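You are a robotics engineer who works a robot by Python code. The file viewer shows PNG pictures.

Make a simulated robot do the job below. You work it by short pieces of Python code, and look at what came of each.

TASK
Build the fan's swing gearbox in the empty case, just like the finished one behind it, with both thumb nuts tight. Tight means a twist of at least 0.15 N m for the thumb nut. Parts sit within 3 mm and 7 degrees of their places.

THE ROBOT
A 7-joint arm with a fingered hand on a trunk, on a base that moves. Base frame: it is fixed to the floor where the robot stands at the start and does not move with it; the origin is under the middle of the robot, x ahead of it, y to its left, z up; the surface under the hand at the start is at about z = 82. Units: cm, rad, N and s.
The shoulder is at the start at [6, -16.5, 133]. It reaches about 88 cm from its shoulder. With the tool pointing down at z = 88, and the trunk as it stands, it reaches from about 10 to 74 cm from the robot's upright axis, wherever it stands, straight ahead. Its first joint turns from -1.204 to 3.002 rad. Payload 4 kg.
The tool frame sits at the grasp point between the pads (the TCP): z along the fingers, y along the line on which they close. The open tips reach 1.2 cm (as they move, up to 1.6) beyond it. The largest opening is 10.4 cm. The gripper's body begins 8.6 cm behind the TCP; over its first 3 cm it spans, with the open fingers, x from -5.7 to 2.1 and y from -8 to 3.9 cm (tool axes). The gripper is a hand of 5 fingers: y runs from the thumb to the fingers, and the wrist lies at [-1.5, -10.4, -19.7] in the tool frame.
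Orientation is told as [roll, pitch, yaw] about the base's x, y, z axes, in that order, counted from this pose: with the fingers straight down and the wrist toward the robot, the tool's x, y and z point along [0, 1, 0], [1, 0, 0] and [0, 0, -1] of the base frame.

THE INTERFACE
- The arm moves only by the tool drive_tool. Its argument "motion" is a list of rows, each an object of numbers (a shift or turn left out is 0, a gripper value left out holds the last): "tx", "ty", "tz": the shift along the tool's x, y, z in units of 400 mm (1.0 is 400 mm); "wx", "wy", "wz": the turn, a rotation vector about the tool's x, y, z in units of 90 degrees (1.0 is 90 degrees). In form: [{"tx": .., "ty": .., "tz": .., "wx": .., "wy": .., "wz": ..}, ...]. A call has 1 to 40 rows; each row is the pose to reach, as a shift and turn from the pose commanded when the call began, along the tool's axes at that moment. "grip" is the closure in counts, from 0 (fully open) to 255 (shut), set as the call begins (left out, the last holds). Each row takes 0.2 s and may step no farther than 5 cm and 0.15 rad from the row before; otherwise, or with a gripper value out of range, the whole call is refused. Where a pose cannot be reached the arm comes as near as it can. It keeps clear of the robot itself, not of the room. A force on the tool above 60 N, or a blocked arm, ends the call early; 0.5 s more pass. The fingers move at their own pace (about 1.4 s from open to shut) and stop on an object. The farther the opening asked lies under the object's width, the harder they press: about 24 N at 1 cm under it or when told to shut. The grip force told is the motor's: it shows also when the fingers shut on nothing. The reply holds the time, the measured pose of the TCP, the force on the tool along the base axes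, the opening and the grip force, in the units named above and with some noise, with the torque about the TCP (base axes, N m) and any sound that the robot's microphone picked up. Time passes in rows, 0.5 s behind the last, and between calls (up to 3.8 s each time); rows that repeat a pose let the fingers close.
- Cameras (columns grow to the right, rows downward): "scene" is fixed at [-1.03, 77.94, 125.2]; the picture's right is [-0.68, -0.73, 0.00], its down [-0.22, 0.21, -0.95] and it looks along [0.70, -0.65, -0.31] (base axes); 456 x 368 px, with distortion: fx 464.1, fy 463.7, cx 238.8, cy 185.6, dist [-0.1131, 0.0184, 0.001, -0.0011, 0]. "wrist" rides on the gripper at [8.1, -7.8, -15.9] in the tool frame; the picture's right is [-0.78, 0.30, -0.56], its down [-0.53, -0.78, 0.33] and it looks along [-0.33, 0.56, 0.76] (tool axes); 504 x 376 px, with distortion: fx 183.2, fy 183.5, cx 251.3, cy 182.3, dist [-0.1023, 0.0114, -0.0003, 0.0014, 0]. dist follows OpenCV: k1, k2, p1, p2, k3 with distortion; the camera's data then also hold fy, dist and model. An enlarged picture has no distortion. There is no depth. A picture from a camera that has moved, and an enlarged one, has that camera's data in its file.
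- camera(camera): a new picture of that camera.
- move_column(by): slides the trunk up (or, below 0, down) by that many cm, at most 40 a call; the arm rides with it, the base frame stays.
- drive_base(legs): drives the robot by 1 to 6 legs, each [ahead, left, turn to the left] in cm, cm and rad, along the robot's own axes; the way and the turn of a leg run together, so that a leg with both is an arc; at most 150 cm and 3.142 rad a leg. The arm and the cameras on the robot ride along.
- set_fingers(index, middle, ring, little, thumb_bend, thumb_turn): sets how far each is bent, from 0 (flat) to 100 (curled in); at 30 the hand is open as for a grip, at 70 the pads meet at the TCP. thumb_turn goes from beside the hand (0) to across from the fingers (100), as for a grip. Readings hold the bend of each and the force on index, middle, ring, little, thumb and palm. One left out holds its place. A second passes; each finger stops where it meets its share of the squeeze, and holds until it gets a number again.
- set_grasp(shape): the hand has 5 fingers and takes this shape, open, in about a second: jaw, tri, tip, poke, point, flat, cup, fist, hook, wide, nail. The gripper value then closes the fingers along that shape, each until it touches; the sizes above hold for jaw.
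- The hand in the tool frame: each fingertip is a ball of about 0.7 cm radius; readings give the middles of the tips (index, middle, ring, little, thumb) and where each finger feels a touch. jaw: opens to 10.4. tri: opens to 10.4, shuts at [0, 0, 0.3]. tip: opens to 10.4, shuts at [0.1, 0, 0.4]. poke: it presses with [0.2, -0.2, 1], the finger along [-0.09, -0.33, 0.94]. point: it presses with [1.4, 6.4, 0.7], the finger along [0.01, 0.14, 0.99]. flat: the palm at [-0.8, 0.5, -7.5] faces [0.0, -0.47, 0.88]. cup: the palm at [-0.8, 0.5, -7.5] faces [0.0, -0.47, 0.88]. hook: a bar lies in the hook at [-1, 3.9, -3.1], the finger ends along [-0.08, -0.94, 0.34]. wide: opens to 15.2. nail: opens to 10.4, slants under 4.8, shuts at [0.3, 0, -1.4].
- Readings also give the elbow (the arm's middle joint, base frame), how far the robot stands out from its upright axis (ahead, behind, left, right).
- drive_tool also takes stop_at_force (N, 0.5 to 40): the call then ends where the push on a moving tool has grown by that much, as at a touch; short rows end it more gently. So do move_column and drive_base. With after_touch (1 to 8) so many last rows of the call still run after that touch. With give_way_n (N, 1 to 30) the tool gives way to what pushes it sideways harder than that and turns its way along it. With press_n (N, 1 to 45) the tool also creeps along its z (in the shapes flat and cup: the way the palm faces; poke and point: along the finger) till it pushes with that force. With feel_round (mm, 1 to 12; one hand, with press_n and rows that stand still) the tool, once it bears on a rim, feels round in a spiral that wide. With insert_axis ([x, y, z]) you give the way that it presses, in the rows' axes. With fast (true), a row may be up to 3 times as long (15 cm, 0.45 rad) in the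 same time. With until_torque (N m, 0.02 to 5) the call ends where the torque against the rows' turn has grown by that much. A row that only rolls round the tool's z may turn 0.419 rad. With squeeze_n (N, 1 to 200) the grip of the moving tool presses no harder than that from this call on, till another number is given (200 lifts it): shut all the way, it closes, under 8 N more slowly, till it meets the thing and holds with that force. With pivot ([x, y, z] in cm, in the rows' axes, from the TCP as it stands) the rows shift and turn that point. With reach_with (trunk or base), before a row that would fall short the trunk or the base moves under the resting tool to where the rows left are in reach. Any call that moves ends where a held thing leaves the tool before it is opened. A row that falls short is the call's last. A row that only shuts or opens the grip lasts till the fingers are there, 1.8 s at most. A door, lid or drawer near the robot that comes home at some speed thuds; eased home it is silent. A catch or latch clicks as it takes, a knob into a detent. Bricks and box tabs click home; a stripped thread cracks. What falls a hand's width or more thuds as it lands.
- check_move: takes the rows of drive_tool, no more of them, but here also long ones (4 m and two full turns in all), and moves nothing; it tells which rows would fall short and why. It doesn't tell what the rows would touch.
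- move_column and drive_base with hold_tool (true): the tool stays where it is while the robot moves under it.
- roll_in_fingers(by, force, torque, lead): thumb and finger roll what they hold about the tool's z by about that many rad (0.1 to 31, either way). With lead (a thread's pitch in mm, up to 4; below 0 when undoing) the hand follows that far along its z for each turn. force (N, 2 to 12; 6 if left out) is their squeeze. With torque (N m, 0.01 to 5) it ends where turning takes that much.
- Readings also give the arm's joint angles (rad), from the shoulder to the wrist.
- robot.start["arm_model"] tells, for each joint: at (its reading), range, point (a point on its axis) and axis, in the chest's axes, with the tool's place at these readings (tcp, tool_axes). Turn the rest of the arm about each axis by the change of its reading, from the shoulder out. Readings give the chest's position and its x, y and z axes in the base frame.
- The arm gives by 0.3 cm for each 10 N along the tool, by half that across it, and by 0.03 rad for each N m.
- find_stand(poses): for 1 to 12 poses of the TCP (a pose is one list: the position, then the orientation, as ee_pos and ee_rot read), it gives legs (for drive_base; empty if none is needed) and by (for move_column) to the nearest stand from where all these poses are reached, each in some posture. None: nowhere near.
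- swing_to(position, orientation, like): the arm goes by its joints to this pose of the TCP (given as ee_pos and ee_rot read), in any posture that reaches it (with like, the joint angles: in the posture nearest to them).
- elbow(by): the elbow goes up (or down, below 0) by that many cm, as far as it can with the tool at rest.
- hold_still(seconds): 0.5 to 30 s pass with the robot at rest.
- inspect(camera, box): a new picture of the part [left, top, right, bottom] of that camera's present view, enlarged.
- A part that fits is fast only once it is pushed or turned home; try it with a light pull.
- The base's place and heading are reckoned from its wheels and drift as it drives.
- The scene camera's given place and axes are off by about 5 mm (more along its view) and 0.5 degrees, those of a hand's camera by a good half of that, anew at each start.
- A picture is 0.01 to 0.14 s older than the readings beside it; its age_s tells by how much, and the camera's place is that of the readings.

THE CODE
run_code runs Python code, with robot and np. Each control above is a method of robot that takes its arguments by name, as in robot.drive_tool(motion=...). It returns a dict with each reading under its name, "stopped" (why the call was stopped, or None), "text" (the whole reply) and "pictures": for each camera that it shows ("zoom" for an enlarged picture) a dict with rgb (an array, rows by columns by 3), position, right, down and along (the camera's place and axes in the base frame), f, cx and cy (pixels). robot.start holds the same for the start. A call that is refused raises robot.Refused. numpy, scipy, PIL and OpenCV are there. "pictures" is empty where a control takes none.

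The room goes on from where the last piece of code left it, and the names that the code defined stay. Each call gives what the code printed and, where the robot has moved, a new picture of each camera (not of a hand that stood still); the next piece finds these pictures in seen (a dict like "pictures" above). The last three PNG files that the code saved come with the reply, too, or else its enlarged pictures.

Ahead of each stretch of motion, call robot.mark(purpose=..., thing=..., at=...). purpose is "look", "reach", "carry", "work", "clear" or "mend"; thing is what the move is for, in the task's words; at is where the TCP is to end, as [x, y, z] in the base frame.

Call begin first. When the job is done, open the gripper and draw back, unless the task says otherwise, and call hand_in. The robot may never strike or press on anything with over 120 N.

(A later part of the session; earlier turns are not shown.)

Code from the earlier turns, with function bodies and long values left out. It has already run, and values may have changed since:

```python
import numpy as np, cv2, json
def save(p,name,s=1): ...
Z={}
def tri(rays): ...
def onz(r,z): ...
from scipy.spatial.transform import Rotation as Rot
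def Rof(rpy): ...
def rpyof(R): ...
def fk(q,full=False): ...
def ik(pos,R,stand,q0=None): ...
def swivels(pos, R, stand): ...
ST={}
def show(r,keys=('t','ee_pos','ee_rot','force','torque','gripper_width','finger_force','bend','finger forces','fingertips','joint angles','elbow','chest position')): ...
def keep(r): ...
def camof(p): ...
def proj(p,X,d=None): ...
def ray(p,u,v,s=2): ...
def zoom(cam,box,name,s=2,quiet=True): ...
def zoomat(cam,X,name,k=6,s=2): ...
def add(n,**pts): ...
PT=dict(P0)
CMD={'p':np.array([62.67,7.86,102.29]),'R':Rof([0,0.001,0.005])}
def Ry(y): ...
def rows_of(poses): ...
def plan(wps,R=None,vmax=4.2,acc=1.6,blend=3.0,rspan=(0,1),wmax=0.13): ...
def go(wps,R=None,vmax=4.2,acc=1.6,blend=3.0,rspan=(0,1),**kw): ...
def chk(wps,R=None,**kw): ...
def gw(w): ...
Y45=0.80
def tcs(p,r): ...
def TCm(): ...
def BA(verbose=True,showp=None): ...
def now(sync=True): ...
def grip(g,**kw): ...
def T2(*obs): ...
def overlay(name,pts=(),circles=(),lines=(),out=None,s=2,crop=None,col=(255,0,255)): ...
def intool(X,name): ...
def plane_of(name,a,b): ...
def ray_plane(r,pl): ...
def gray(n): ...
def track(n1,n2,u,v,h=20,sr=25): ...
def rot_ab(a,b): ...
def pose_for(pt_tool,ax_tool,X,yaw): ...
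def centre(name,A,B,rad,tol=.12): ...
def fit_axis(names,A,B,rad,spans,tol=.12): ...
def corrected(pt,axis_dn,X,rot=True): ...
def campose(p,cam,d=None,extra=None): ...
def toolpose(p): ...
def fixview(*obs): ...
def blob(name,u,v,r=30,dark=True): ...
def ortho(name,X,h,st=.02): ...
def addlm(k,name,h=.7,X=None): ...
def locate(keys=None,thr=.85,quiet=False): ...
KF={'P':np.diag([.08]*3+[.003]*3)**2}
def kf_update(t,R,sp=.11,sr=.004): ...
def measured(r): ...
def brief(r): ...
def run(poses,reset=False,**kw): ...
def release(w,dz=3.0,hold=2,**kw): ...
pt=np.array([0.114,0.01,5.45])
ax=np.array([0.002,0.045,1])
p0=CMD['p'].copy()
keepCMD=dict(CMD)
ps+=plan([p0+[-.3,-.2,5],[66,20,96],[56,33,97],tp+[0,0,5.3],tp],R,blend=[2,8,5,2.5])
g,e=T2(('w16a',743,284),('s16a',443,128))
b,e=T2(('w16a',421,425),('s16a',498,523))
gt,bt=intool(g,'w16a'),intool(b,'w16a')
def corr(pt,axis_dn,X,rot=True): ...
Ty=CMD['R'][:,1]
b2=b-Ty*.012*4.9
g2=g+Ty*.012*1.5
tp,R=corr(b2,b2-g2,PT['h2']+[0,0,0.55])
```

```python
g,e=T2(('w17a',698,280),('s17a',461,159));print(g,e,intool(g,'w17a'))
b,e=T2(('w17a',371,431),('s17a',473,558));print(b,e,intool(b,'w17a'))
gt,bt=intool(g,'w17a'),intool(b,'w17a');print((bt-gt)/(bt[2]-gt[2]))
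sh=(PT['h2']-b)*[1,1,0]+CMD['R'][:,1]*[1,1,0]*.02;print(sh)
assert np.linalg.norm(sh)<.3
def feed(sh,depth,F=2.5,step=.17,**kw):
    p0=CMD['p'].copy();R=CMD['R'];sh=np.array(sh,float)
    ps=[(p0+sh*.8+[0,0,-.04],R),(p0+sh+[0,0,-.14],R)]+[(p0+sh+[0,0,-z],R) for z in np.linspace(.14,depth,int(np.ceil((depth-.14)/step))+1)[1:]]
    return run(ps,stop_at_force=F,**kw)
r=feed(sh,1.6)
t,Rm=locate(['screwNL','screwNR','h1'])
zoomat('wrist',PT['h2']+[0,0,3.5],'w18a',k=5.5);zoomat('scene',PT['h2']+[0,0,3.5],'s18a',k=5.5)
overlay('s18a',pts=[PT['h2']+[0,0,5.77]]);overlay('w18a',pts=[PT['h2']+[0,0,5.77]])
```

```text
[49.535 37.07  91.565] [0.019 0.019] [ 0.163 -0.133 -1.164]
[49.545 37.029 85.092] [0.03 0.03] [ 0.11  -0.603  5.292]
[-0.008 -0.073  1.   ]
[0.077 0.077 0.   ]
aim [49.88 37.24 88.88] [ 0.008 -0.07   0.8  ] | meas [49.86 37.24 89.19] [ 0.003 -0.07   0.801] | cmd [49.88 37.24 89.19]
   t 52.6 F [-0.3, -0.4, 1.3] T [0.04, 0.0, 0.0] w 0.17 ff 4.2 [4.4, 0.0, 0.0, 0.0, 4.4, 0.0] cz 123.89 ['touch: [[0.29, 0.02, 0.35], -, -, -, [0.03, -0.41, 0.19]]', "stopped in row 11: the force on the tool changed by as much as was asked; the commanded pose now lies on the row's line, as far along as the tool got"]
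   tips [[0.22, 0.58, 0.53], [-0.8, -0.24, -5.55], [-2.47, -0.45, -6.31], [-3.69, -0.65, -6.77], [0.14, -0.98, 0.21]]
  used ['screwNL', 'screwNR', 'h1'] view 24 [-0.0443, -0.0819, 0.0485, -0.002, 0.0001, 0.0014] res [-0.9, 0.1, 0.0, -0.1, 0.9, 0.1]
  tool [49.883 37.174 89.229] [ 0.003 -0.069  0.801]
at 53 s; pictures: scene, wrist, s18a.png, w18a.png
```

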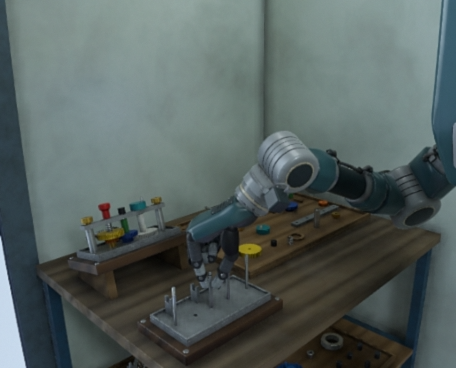

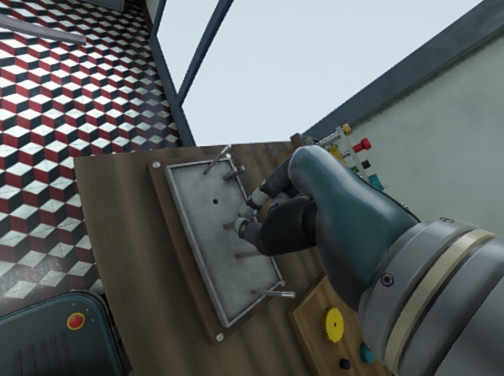

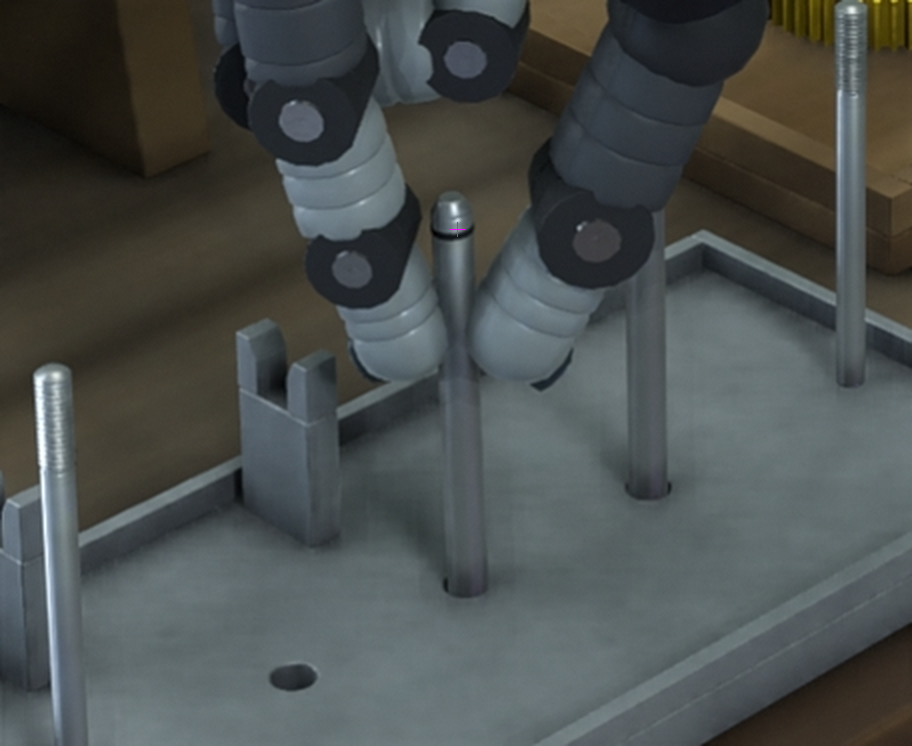

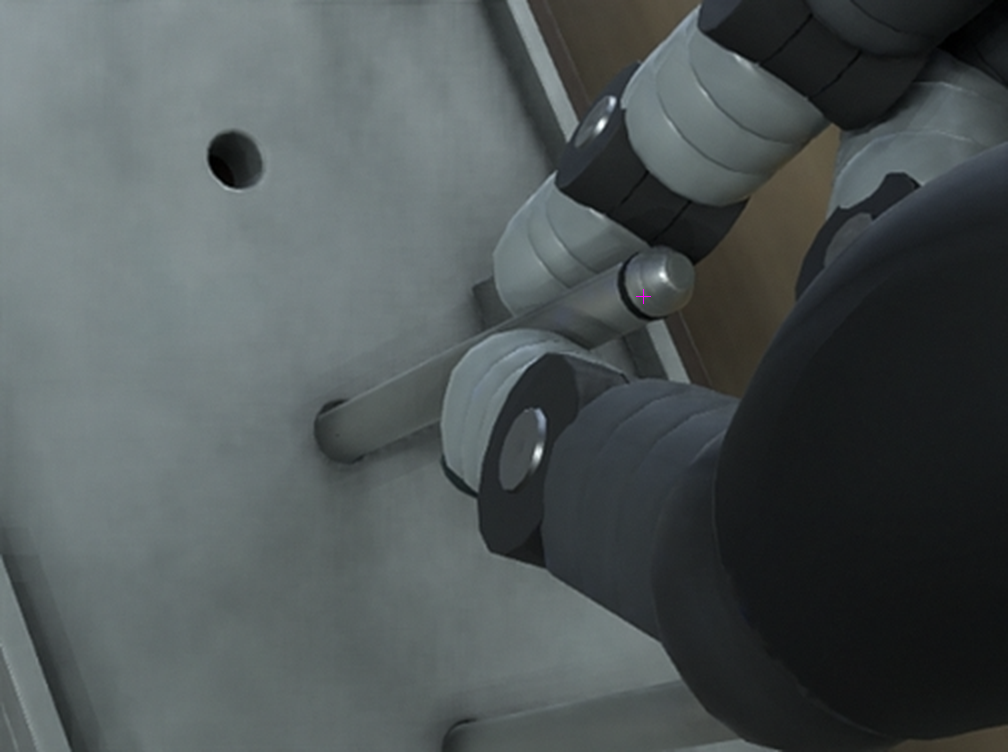

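```python
def vplane(n,u,v):
    o,d=ray(Z[n],u,v);nn=np.cross(d,[0,0,1]);return o,nn/np.linalg.norm(nn)
a=vplane('s_tray_b',372,120);b=vplane('w_tray_b',960,360)
print('wall corner',np.linalg.solve([a[1][:2],b[1][:2]],[a[1][:2]@a[0][:2],b[1][:2]@b[0][:2]]))
fixview(('w7b','sh3b',223,154))
pl=plane_of('w7b',(371,489),(568,222))
G=ray_plane(ray(Z['s7b'],179,272),pl);B2=ray_plane(ray(Z['s7b'],688,437),pl);uS=(G-B2)/np.linalg.norm(G-B2);print(G,B2,uS)
gp=G-uS*.45
stand=lambda z:(11.3,15.6,0.006,z)
for yaw in (-1.03,-.9,-.8):
  for lean in (0,.1):
    R=Rot.from_rotvec(-lean*Ry(yaw)[:,1]*-1).as_matrix()@Ry(yaw)
    al=np.degrees(np.arccos(R[:,2]@-uS))
    for z in (124,117,110):
        q,e=ik(gp+[0,0,.3],R,stand(z),q0=np.array([1,.2,-.8,.6,0,-1.2,1.]));print(yaw,lean,round(al),z,round(e,2),q.round(2),swivels(gp+[0,0,.3],R,stand(z))[0].round(1))
def Rhor(az,beta):
    z=np.array([np.cos(beta)*np.cos(az),np.cos(beta)*np.sin(az),-np.sin(beta)]);x=np.array([np.sin(beta)*np.cos(az),np.sin(beta)*np.sin(az),np.cos(beta)])
    return np.c_[x,np.cross(z,x),z]
for az in (0,.2,.35,.5):
    for z in (124,117):
        R=Rhor(az,.2);q,e=ik(PT['h1']+[0,0,6],R,stand(z),q0=np.array([.5,0,-1,1.8,-1,-1.8,1.]));p_,R_,pts=fk(q,True);print('place',az,z,round(e,2),q.round(2),(pts[3]+[11.3,15.6,z]).round(0),swivels(PT['h1']+[0,0,6],R,stand(z)))
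```

```text
wall corner [ 97.69  -23.487]
view 11 [0.0, 0.0025, -0.0, 0.0001, 0.0, 0.0] res [-0.0, -0.0]
[86.573  8.453 84.535] [81.213  5.228 83.123] [0.836 0.503 0.22 ]
-1.03 0 77 124 1.06 [ 1.21 -0.22 -0.53  0.12 -0.23 -1.19  1.53] 67.6
-1.03 0 77 117 0.0 [ 1.25 -0.2  -0.43  0.27 -0.29 -1.39  1.43] 65.9
-1.03 0 77 110 0.0 [ 1.26 -0.15 -0.5   0.5  -0.19 -1.59  1.35] 65.0
-1.03 0.1 83 124 0.0 [ 1.12 -0.18 -0.44  0.29 -0.32 -1.22  1.54] 65.9
-1.03 0.1 83 117 0.0 [ 1.1  -0.1  -0.54  0.61 -0.19 -1.47  1.46] 64.1
-1.03 0.1 83 110 0.0 [ 1.17 -0.07 -0.57  0.73 -0.12 -1.62  1.41] 63.1
-0.9 0 77 124 0.24 [ 1.21 -0.21 -0.56  0.12 -0.19 -1.14  1.41] 66.5
-0.9 0 77 117 0.0 [ 1.14 -0.12 -0.53  0.53 -0.19 -1.44  1.3 ] 64.8
-0.9 0 77 110 0.0 [ 1.2  -0.08 -0.57  0.66 -0.11 -1.59  1.25] 63.8
-0.9 0.1 83 124 0.0 [ 1.03 -0.11 -0.52  0.52 -0.22 -1.25  1.41] 64.8
-0.9 0.1 83 117 0.0 [ 1.06 -0.04 -0.59  0.73 -0.11 -1.45  1.35] 63.0
-0.9 0.1 83 110 0.0 [ 1.14 -0.01 -0.61  0.83 -0.05 -1.59  1.31] 62.0
-0.8 0 77 124 0.0 [ 1.1  -0.15 -0.48  0.36 -0.26 -1.2   1.28] 65.6
-0.8 0 77 117 0.0 [ 1.1  -0.07 -0.58  0.64 -0.12 -1.43  1.22] 63.9
-0.8 0 77 110 0.0 [ 1.17 -0.04 -0.61  0.75 -0.05 -1.58  1.17] 62.9
-0.8 0.1 83 124 0.0 [ 0.99 -0.06 -0.56  0.62 -0.16 -1.24  1.31] 64.1
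-0.8 0.1 83 117 0.0 [ 1.03  0.   -0.62  0.81 -0.05 -1.42  1.27] 62.3
-0.8 0.1 83 110 0.0 [ 1.12  0.03 -0.64  0.9   0.02 -1.56  1.24] 61.2
place 0 124 4.55 [ 0.22 -0.35 -1.42  1.28 -1.24 -1.96  2.95] [24. 13. 94.] (np.float64(61.4), [1.95, 2.09, 2.19])
place 0 117 4.66 [ 0.24 -0.35 -1.41  1.42 -1.33 -1.96  2.85] [25. 13. 87.] (np.float64(58.2), [1.99, 2.18, 2.32])
place 0.2 124 1.72 [ 0.18 -0.35 -1.4   1.28 -1.29 -1.84  2.95] [23. 13. 93.] (np.float64(57.7), [1.79, 1.98, 2.12])
place 0.2 117 1.57 [ 0.29 -0.35 -1.47  1.43 -1.23 -1.96  2.84] [26. 13. 87.] (np.float64(54.2), [1.82, 2.04, 2.23])
place 0.35 124 0.0 [ 0.03 -0.35 -1.27  1.31 -1.49 -1.6   2.95] [19. 13. 93.] (np.float64(54.9), [1.65, 1.86, 2.04])
place 0.35 117 0.0 [ 0.11 -0.35 -1.34  1.49 -1.41 -1.71  2.75] [21. 13. 86.] (np.float64(51.3), [1.68, 1.93, 2.13])
place 0.5 124 0.0 [ 0.   -0.25 -1.26  1.44 -1.47 -1.44  2.89] [18.  9. 92.] (np.float64(52.2), [1.49, 1.73, 1.93])
place 0.5 117 0.0 [ 0.   -0.28 -1.27  1.62 -1.45 -1.47  2.68] [18. 11. 85.] (np.float64(48.4), [1.53, 1.79, 2.02])
at 53 s; pictures: none, as the robot has not moved
```

```python
robot.mark(purpose='clear',thing='shaft',at=(CMD['p']+[0,0,4]).tolist())
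r=release(1.9,4.0)
# tray rim
pl_in=plane_of('w7b',(497,270),(672,750));pl_out=plane_of('w7b',(545,290),(708,750))
for uv in [(100,455),(700,282),(900,207)]: print('inner',ray_plane(ray(Z['s7b'],*uv),pl_in))
for uv in [(100,437),(700,257),(900,178)]: print('outer',ray_plane(ray(Z['s7b'],*uv),pl_out))
print('corner',T2(('w14a',474,113),('w2a',406,61)),T2(('w14a',474,113),('w_tray_a',373,127)))
Rp=Ry(-.97);Rh=Rhor(.3,.22)
rows=rows_of([([60,25,98],Ry(.4)),([80,11,97],Ry(-.8)),([86.2,8.2,96],Rp),([86.2,8.2,85],Rp),([84,10,94],Rp),([80,15.5,94],Rh),([80,15.5,89],Rh)])
print(robot.check_move(motion=rows)['text'])
```

```text
aim [49.88 37.24 93.19] [ 0.008 -0.07   0.8  ] | meas [49.87 37.09 93.2 ] [ 0.003 -0.07   0.801] | cmd [49.88 37.2  93.19]
   t 55.6 F [-0.2, -0.6, -0.2] T [-0.01, -0.02, 0.0] w 2.12 ff 0.0 [0.0, 0.1, 0.0, 0.0, 0.0, 0.0] cz 123.89 []
   tips [[0.05, 1.76, 0.41], [-0.81, -0.35, -4.82], [-2.53, -0.8, -5.62], [-3.58, -0.83, -6.26], [0.01, -1.71, 0.28]]
inner [83.723 11.904 83.953]
inner [84.483  2.14  83.388]
inner [84.552 -1.199 83.51 ]
outer [84.653 11.177 83.718]
outer [85.131  1.565 83.392]
outer [85.066 -1.672 83.639]
corner (array([84.147, 24.1  , 83.656]), array([0.005, 0.005])) (array([84.128, 24.081, 83.719]), array([0.029, 0.029]))
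would fall short: row 4 (row 4: joint 4 at its end (1 is at the shoulder); short by 3.0 cm and 0.0 rad; another posture of the arm reaches the last pose; with reach_with the robot looks for a place from which the rows are in reach)
fingertips at the last pose, as now bent (base frame): [[80.8, 13.9, 89.0], [75.2, 14.4, 89.3], [74.0, 14.4, 87.8], [73.2, 14.2, 86.9], [79.7, 17.2, 89.0]]
at 56 s; pictures: scene, wrist
```

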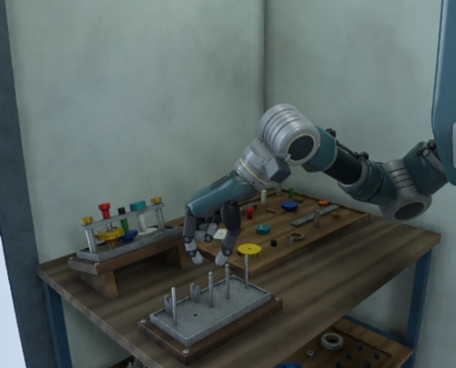

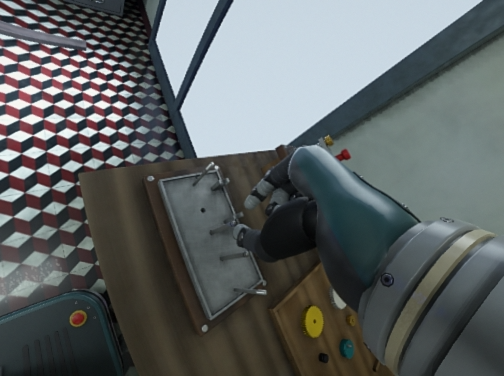

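```python
Rp=Rot.from_rotvec(.04*Ry(-.9)[:,1]).as_matrix()@Ry(-.9);print(Rp[:,2],np.degrees(np.arccos(Rp[:,2]@-uS)))
gp=G-uS*.35;tgt=gp-Rp@np.array([.1,-.1,.33]);print(tgt,swivels(tgt,Rp,stand(112)))
robot.mark(purpose='mend',thing='fallen shaft',at=tgt.tolist())
wps=[[53,33,97.5],[66,16,99],tgt+[0,0,14.2]]
chk(wps,Rp,blend=[4,8])
r=go(wps,Rp,blend=[4,8]);print(r['joint angles'],r['elbow'])
def column(by,**kw):
    z0=ST['chest position'][2];r=keep(robot.move_column(by=by,**kw))
    if not kw.get('hold_tool'): CMD['p']=CMD['p']+[0,0,by]
    KF['P'][:3,:3]+=np.eye(3)*.05**2;t,R=measured(r);kf_update(t,R);print('meas',t.round(2),'cmd',CMD['p'].round(2),r['stopped']);brief(r);return r
r=column(-12);print(r['joint angles'],r['elbow'])
zoomat('wrist',gp,'w19a',k=4);zoomat('scene',gp,'s19a')
```

```text
[ 0.031  0.025 -0.999] 79.5521703746974
[86.254  8.129 84.784] (np.float64(63.3), [1.45, 1.49, 1.49])
every row is in reach
fingertips at the last pose, as now bent (base frame): [[87.3, 6.8, 98.7], [85.2, 7.8, 103.8], [83.6, 7.1, 104.6], [82.7, 6.4, 105.1], [85.2, 9.4, 98.8]]
aim [86.25  8.13 98.98] [ 0.04  0.   -0.9 ] | meas [86.24  8.06 98.99] [ 0.037 -0.004 -0.903] | cmd [86.24  8.1  99.  ]
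   t 59.7 F [-0.7, 0.5, -0.7] T [-0.01, -0.05, 0.03] w 2.09 ff 0.0 [0.0, 0.0, 0.1, 0.1, 0.1, 0.0] cz 123.96 []
   tips [[0.05, 1.76, 0.41], [-0.81, -0.35, -4.82], [-2.53, -0.8, -5.62], [-3.58, -0.83, -6.26], [0.01, -1.71, 0.28]]
[1.215, 0.003, -0.763, 0.763, 0.086, -1.618, 1.342] [49.25, 0.74, 113.42]
meas [86.2   8.19 87.06] cmd [86.23  8.13 87.03] None
   t 61.7 F [0.3, -0.8, 0.2] T [-0.03, 0.03, -0.05] w 2.09 ff 0.1 [0.0, 0.0, 0.0, 0.0, 0.1, 0.1] cz 111.76 []
   tips [[0.05, 1.76, 0.41], [-0.81, -0.35, -4.82], [-2.53, -0.8, -5.62], [-3.58, -0.83, -6.26], [0.01, -1.71, 0.28]]
[1.222, 0.01, -0.787, 0.766, 0.112, -1.621, 1.353] [49.63, 0.41, 101.38]
at 62 s; pictures: scene, wrist, w19a.png, s19a.png
```

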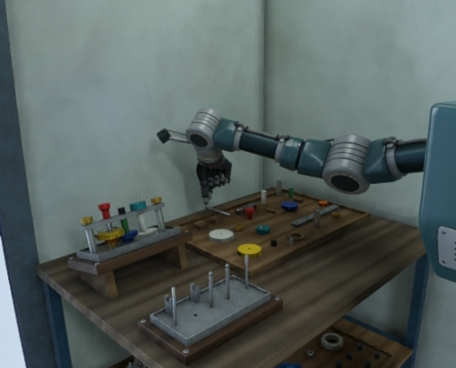

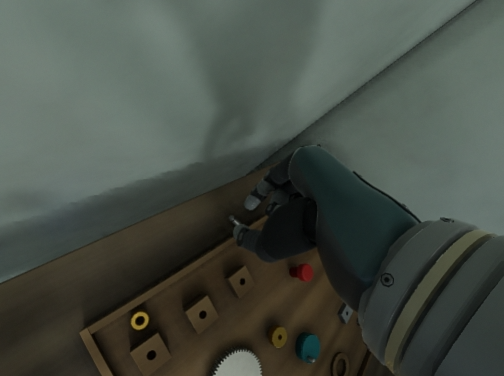

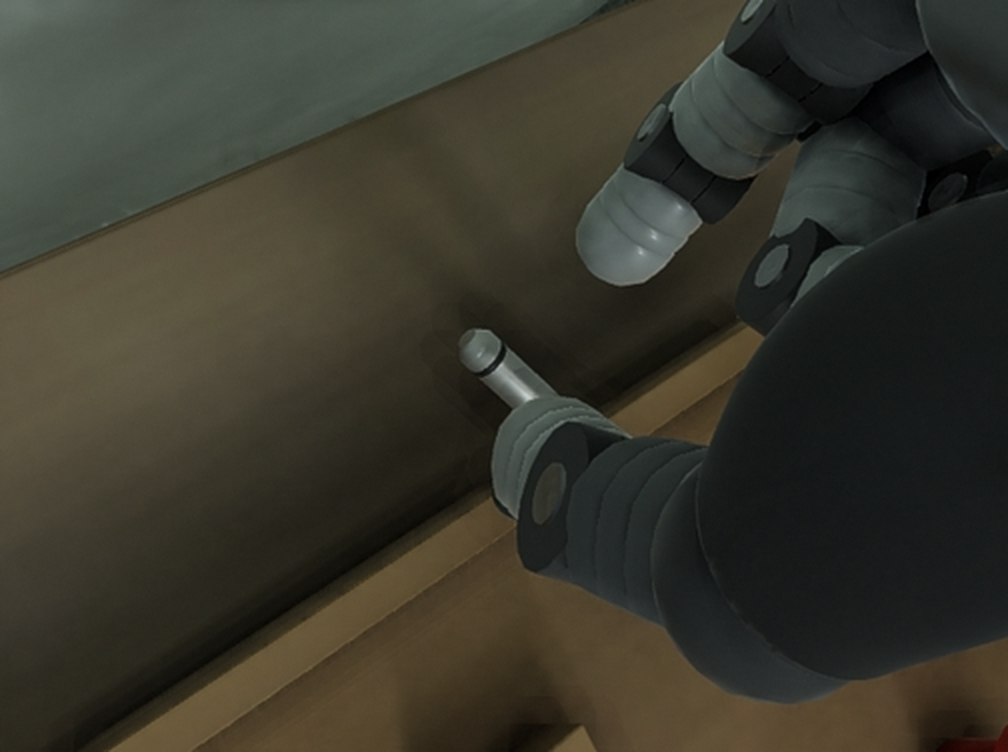

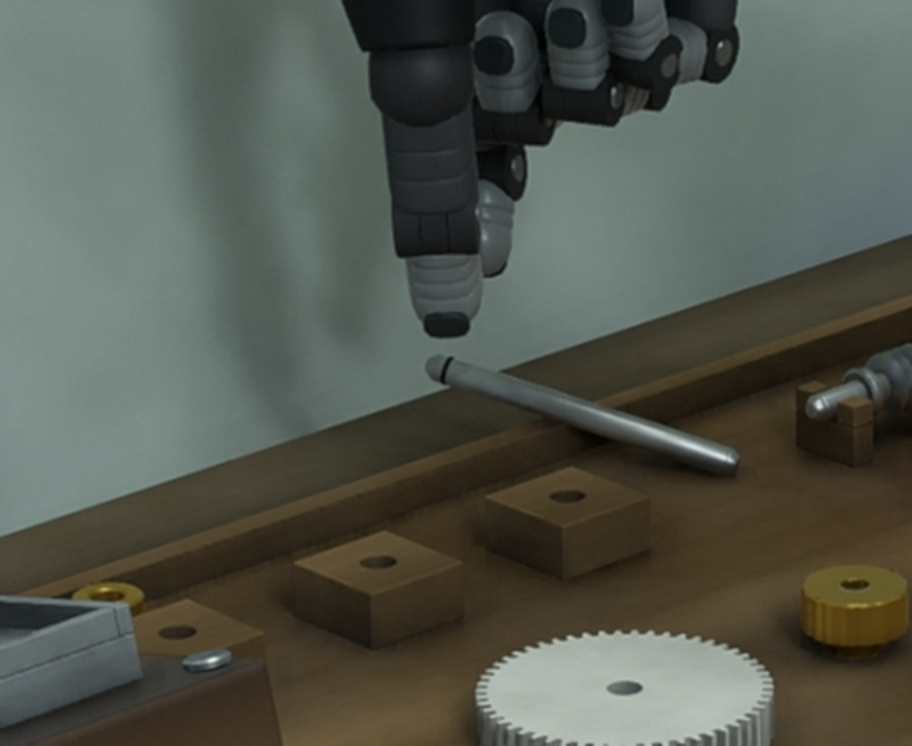

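```python
zoom('wrist',[70,255,260,376],'w19b');zoom('wrist',[215,255,345,376],'w19c')
```

```text
at 62 s; pictures: w19b.png, w19c.png
```

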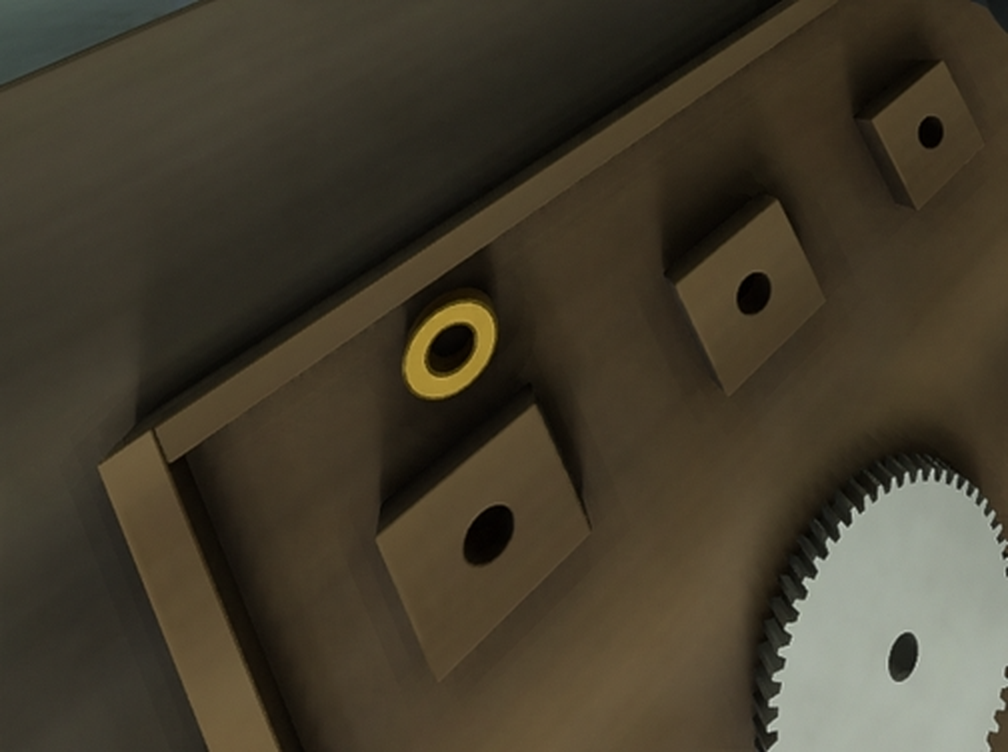

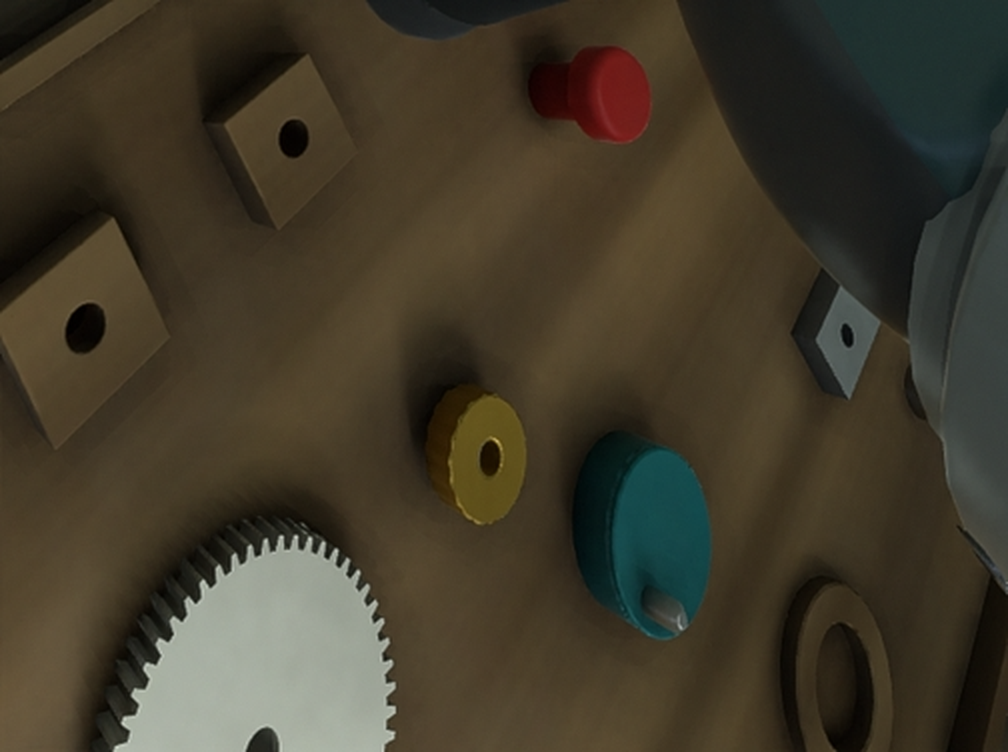

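```python
add('w19b',sh1b=(488,534),sh2b=(754,293),sh3b=(931,132),bush=(450,347),white=(903,657))
add('w19c',sh3b=(293,138),sh2b=(85,328),nut1=(491,457),b1=(847,335))
add('s19a',sh1b=(177,632),sh2b=(378,562),sh3b=(567,496),fg=(446,371));add('w19a',fg=(488,360));add('s7b',fg=(179,272))
add('w12b',h1=(606,480),h2=(671,646),screwNL=(186,216),studLb=(535,294))
VSIG=np.array([.06,.06,.06,.002,.002,.002])
BA(showp=['sh1b','sh2b','sh3b','bush','white','nut1','h1','h2','h3','fg','studLb','studRb','screwNL','screwNR','yellow','orange','spA'])
t,R=toolpose(Z['w19a']);print(t,rpyof(R),CMD['p'],rpyof(CMD['R']),intool(PT['fg'],'w19a'),G)
```

```text
wrist [0.0516, 0.1652, 0.4899, -0.0006, 0.0026, 0.0037] sd [0.0441, 0.0488, 0.0706, 0.0016, 0.0015, 0.0016]
scene [0.4519, -0.1006, 0.4136, 0.0079, -0.0104, 0.0003] sd [0.16, 0.1186, 0.1671, 0.001, 0.0015, 0.001]
0 [0.048, -0.1854, 0.0684, 0.0016, -0.0013, 0.0055]
3 [0.0338, 0.0038, -0.0218, -0.0004, -0.0, 0.0003]
4 [0.0341, -0.0023, -0.035, -0.0009, -0.0009, -0.0012]
11 [-0.0091, 0.0186, -0.0044, 0.0005, 0.0003, 0.0002]
15 [-0.0516, 0.0143, -0.051, 0.0005, 0.0017, -0.0011]
16 [-0.0554, 0.0145, 0.0017, -0.0016, 0.0, 0.0006]
17 [0.0448, -0.0019, 0.0365, 0.0003, -0.0013, -0.0004]
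27 [-0.001, -0.0411, 0.0106, -0.0007, 0.0002, 0.0016]
rms 0.59 [('mblack', 'w_model', [-0.0, -3.3]), ('mid2', 'w2a', [0.5, 3.3])]
sh1b [79.87 20.49 84.02] [0.05 0.05 0.07]
white [72.52 15.55 83.73] [0.05 0.04 0.07]
nut1 [72.6   9.61 84.15] [0.05 0.04 0.07]
bush [82.67 20.13 83.82] [0.05 0.05 0.07]
spA [ 83.58 -15.42  87.42] [0.08 0.08 0.08]
orange [ 70.04 -18.25  83.77] [0.08 0.08 0.08]
yellow [62.39 16.44 83.82] [0.05 0.04 0.07]
studRb [50.02 28.97 84.58] [0.06 0.05 0.07]
h2 [49.61 37.08 84.58] [0.07 0.06 0.07]
h3 [49.8  33.37 84.59] [0.06 0.06 0.07]
h1 [49.45 40.38 84.59] [0.07 0.06 0.07]
studLb [49.26 44.27 84.58] [0.08 0.07 0.07]
screwNL [43.94 46.32 83.94] [0.08 0.08 0.08]
screwNR [44.9  26.72 83.94] [0.06 0.06 0.08]
sh3b [80.21 10.51 84.02] [0.05 0.05 0.07]
sh2b [80.04 15.5  84.02] [0.05 0.05 0.07]
fg [86.55  8.54 84.54] [0.05 0.05 0.08]
[86.227  8.185 87.062] [ 0.037 -0.005 -0.901] [86.225  8.13  87.027] [ 0.039 -0.001 -0.901] [ 0.384 -0.09   2.534] [86.573  8.453 84.535]
at 62 s; pictures: none, as the robot has not moved
```

```python
pl=plane_of('w7b',(371,489),(568,222));B2=ray_plane(ray(Z['s7b'],688,437),pl);G=PT['fg'];uS=(G-B2)/np.linalg.norm(G-B2);print(uS)
gp=G-uS*.4;tgt=gp-Rp@np.array([.1,-.1,.33]);print(tgt)
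r=go([tgt+[0,0,1],tgt],Rp,vmax=.7,acc=.4,blend=.5,stop_at_force=3)
zoomat('wrist',gp,'w20a',k=5);zoomat('scene',gp,'s20a',k=8);zoom('wrist',[70,255,260,376],'w20b')
```

```text
[0.827 0.515 0.226]
[86.197  8.188 84.779]
aim [86.2   8.19 84.78] [ 0.04  0.   -0.9 ] | meas [86.14  8.29 84.75] [ 0.039 -0.004 -0.903] | cmd [86.18  8.21 84.77]
   t 63.3 F [-0.2, 0.1, 0.4] T [0.0, -0.02, 0.02] w 2.1 ff 0.0 [0.0, 0.0, 0.1, 0.0, 0.2, 0.0] cz 111.76 []
   tips [[0.05, 1.76, 0.41], [-0.81, -0.35, -4.82], [-2.53, -0.8, -5.62], [-3.58, -0.83, -6.26], [0.01, -1.71, 0.28]]
at 63 s; pictures: scene, wrist, w20a.png, s20a.png, w20b.png
```

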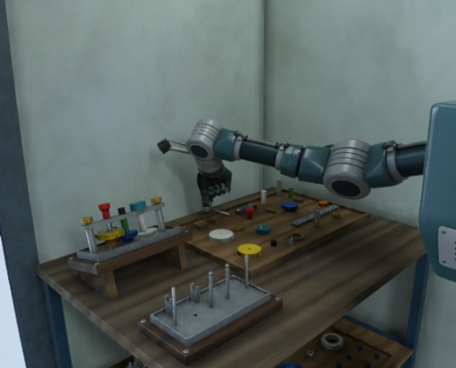

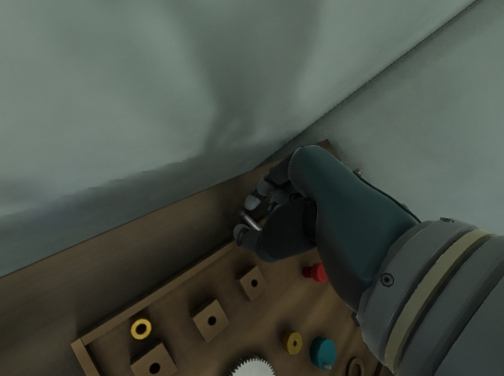

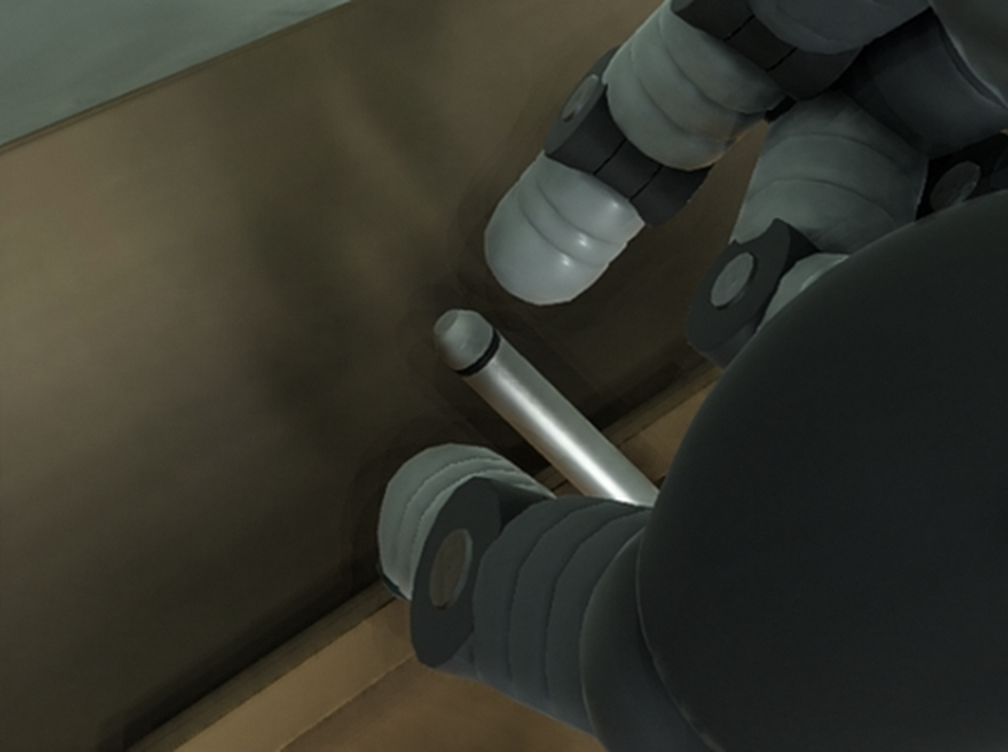

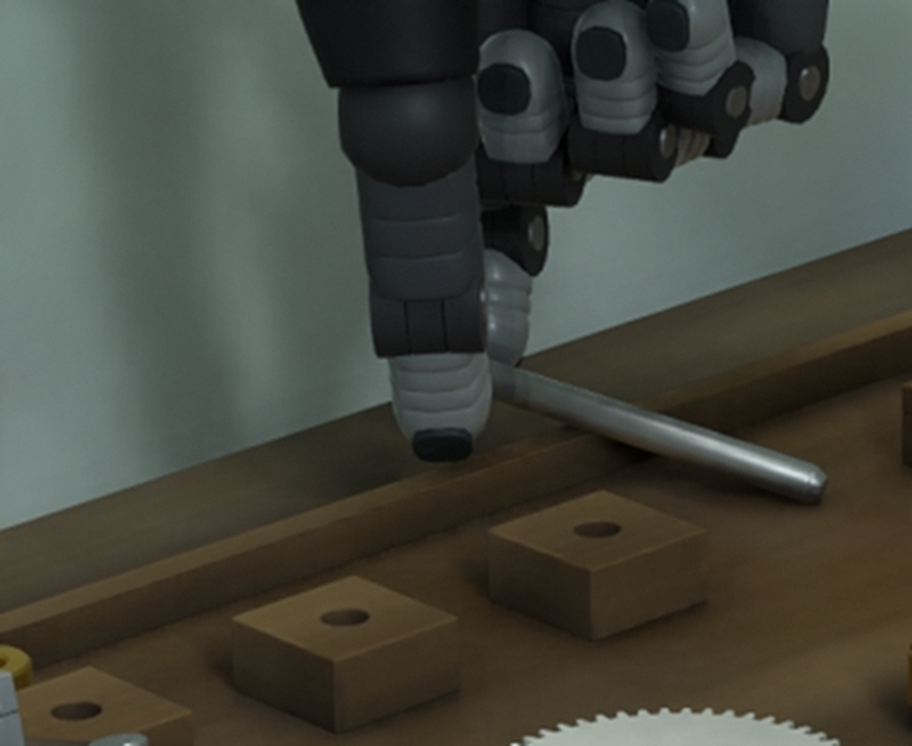

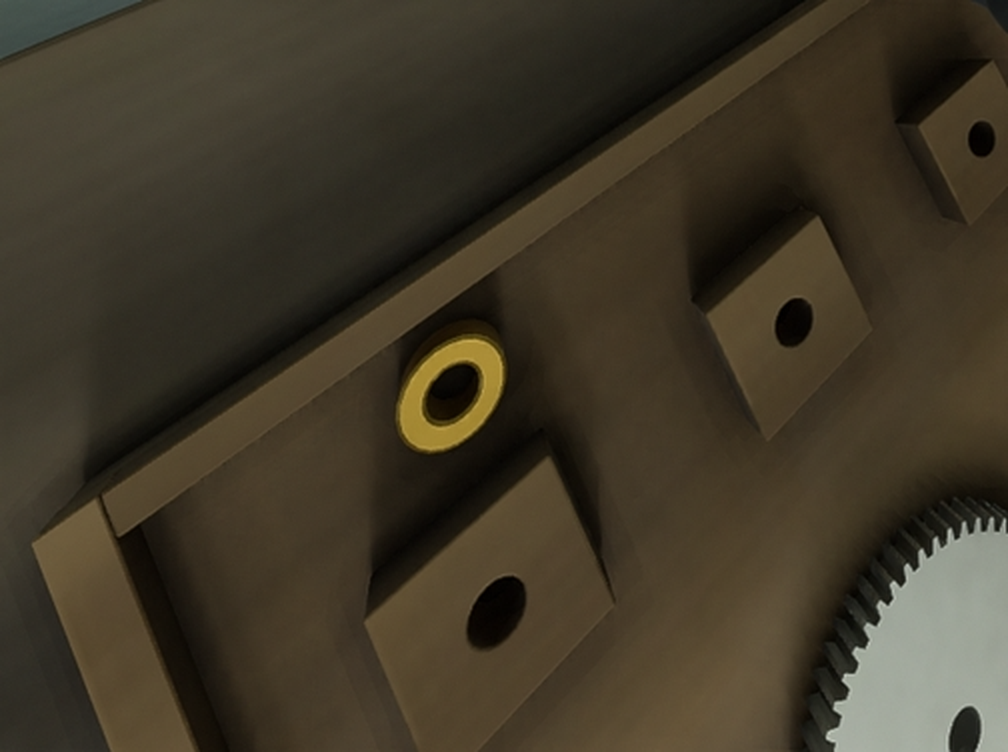

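```python
fixview(('w20b','sh1b',496,612),('w20b','sh2b',794,322),('w20b','sh3b',981,139),('w20b','bush',452,393),('w20a','fg',474,350))
print(intool(gp,'w20a'),intool(PT['fg'],'w20a'),toolpose(Z['w20a'])[0])
```

```text
view 28 [0.0128, -0.1204, -0.0724, -0.0018, 0.0002, 0.0002] res [0.0, -0.0, 0.4, -0.5, 1.5, -0.9, -0.6, -0.5, -0.4, 1.0]
[ 0.096 -0.102  0.255] [ 0.486 -0.059  0.18 ] [86.203  8.192 84.705]
at 63 s; pictures: none, as the robot has not moved
```

```python
r=grip(255,squeeze_n=3.5)
zoomat('wrist',gp,'w21a',k=5);zoomat('scene',gp,'s21a',k=8)
```

```text
aim [86.18  8.21 84.77] [ 0.04 -0.   -0.9 ] | meas [86.13  8.27 84.73] [ 0.039 -0.004 -0.903] | cmd [86.18  8.21 84.77]
   t 65.0 F [0.1, 0.0, -0.3] T [-0.03, -0.02, -0.02] w 0.41 ff 3.7 [3.3, 0.1, 0.0, 0.1, 3.6, 0.1] cz 111.76 ['mean force: [0.05, 0.09, 0.09]', 'touch: [[0.15, 0.19, 0.36], -, -, -, [-0.04, -0.23, 0.28]]']
   tips [[0.11, 0.78, 0.39], [-0.82, -0.27, -5.3], [-2.49, -0.66, -6.02], [-3.62, -0.84, -6.54], [-0.01, -0.85, 0.19]]
at 65 s; pictures: scene, wrist, w21a.png, s21a.png
```

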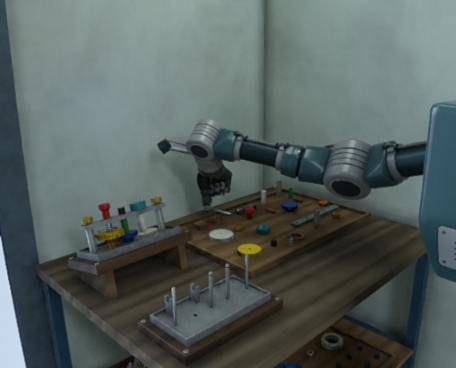

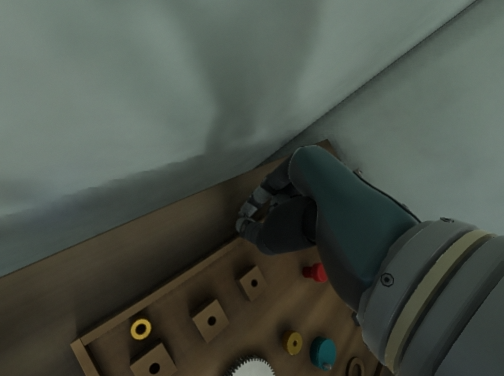

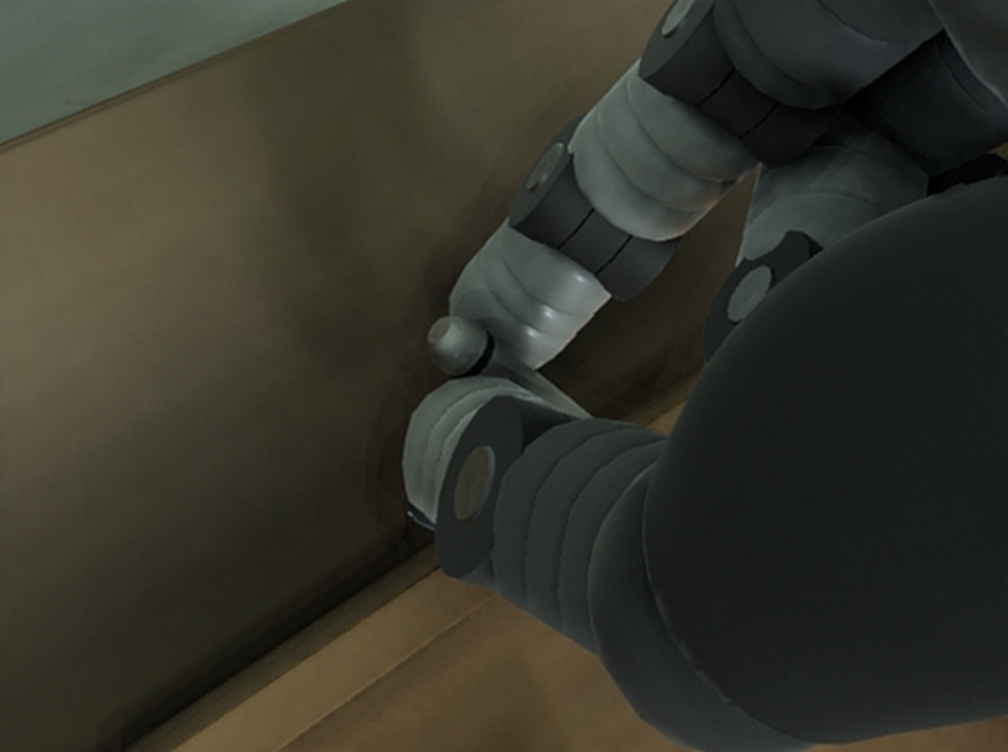

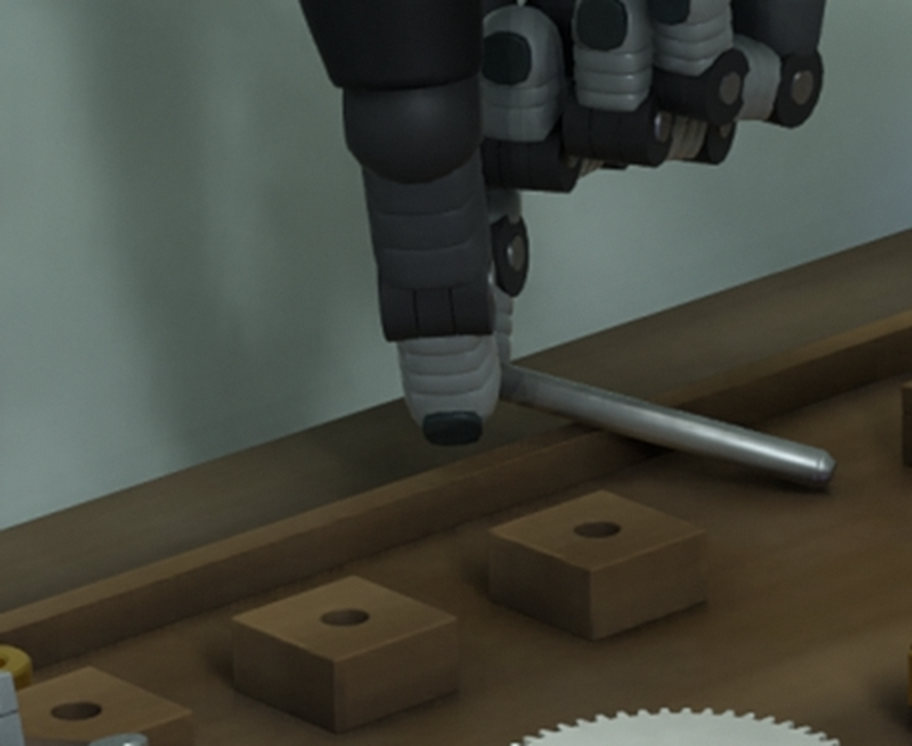

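```python
r=column(12)
zoomat('wrist',CMD['p'],'w22a',k=3.5);zoomat('scene',CMD['p']+[-1.5,-1,-1.5],'s22a',k=6)
```

```text
meas [86.13  8.16 96.63] cmd [86.16  8.2  96.73] None
   t 67.0 F [0.1, -0.6, -0.6] T [0.01, 0.04, -0.01] w 0.41 ff 3.7 [3.4, 0.0, 0.0, 0.1, 3.4, 0.0] cz 124.09 ['touch: [[0.06, 0.25, 0.43], -, -, -, [0.01, -0.26, 0.35]]']
   tips [[0.1, 0.63, 0.43], [-0.83, -0.34, -5.39], [-2.45, -0.67, -6.17], [-3.66, -0.65, -6.75], [-0.01, -0.85, 0.19]]
at 67 s; pictures: scene, wrist, w22a.png, s22a.png
```

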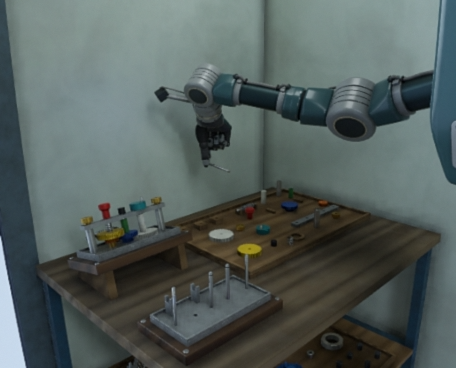

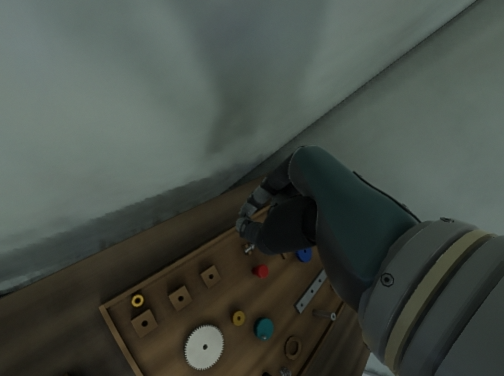

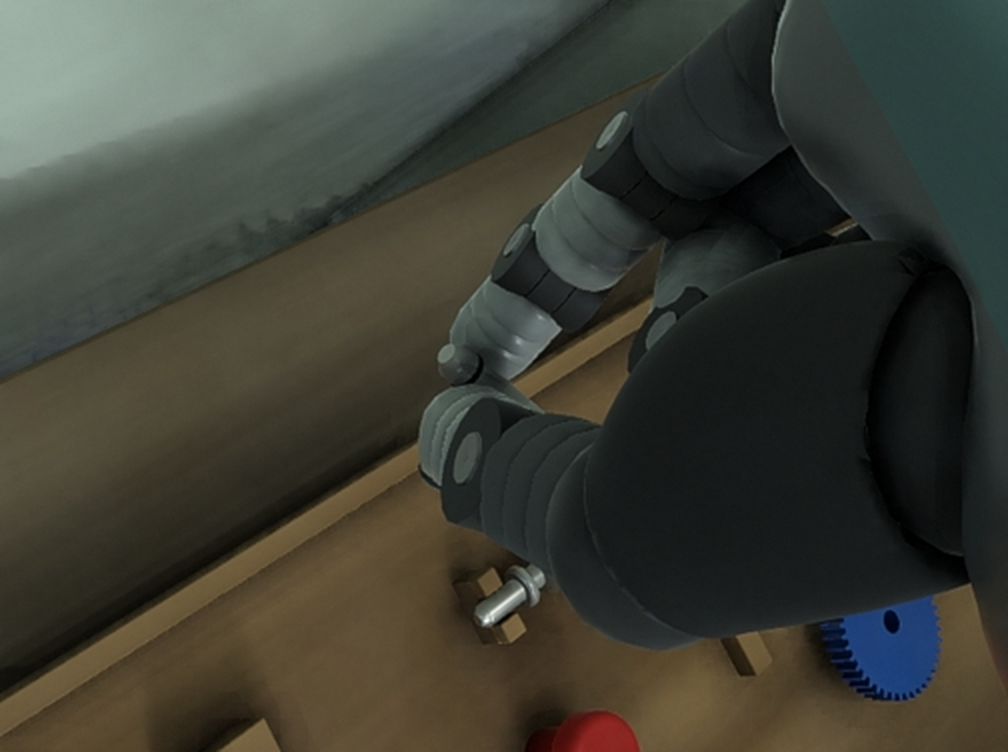

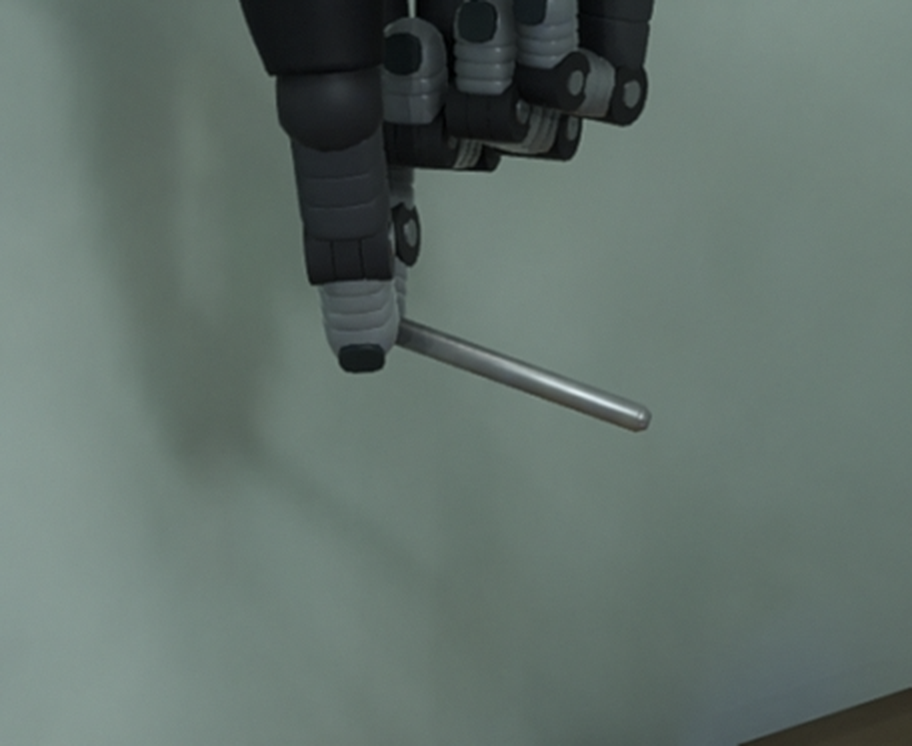

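```python
def ray_sphere(r,C,L):
    o,d=r;b=(C-o)@d;q=np.sqrt(max(0,L*L-np.sum((C-o)**2)+b*b));return o+d*(b-q),o+d*(b+q)
for wn,sn,uv in(('w21a','s21a',(833,468)),('w22a','s22a',(648,420))):
    t,R=toolpose(Z[wn]);C=t+R@np.array([.05,-.03,.33])
    pl=(C,R[:,1]*1.0+R[:,0]*0.05);Bp=ray_plane(ray(Z[sn],*uv),pl);d=R.T@(Bp-C);print(wn,d,np.linalg.norm(d),np.degrees(np.arccos(d[2]/np.linalg.norm(d))))
    for Bp in ray_sphere(ray(Z[sn],*uv),C,6.18): d=R.T@(Bp-C);print('   ',d,np.degrees(np.arccos(d[2]/6.18)))
for wn,uv in(('w21a',(444,330)),('w22a',(447,355))):
    t,R=toolpose(Z[wn]);o,d=ray(Z[wn],*uv);o=R.T@(o-t);d=R.T@d;print(o+d*(0.95-o[0])/d[0])
```

```text
w21a [-6.076  0.304  1.152] 6.1918960569093 79.2760253474226
    [-6.041  0.516  1.237] 78.45213681347683
    [-6.041  0.516  1.237] 78.45213681347683
w22a [-5.813  0.291  1.814] 6.096543581709158 72.6875336481115
    [-5.953 -0.521  1.574] 75.24300722230825
    [-5.618  1.421  2.149] 69.65442992871122
[ 0.95  -0.094  0.036]
[ 0.95  -0.145 -0.009]
at 67 s; pictures: none, as the robot has not moved
```

```python
R=Ry(.6)
r=go([[80,13,94],[72,18.5,92.3]],R,vmax=2.5,acc=1.0,blend=5,squeeze_n=2)
def hang(name):
    c=CMD['p'];zoomat('wrist',c-[0,0,1],'w'+name,k=4);zoomat('scene',c+[0,0,-1.5],'s'+name,k=5)
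hang('23a')
```

```text
aim [72.  18.5 92.3] [0.  0.  0.6] | meas [72.03 18.38 92.29] [ 0.002 -0.     0.601] | cmd [72.01 18.47 92.3 ]
   t 70.3 F [0.0, -0.1, -0.2] T [-0.03, -0.02, 0.0] w 0.15 ff 2.1 [2.4, 0.0, 0.0, 0.1, 2.2, 0.0] cz 123.98 ['touch: [[0.15, 0.23, 0.36], -, -, -, [0.02, -0.42, 0.35]]']
   tips [[0.18, 0.8, 0.41], [-0.9, -0.47, -5.09], [-2.43, -0.63, -5.93], [-3.63, -0.71, -6.59], [0.02, -1.01, 0.28]]
at 70 s; pictures: scene, wrist, w23a.png, s23a.png
```

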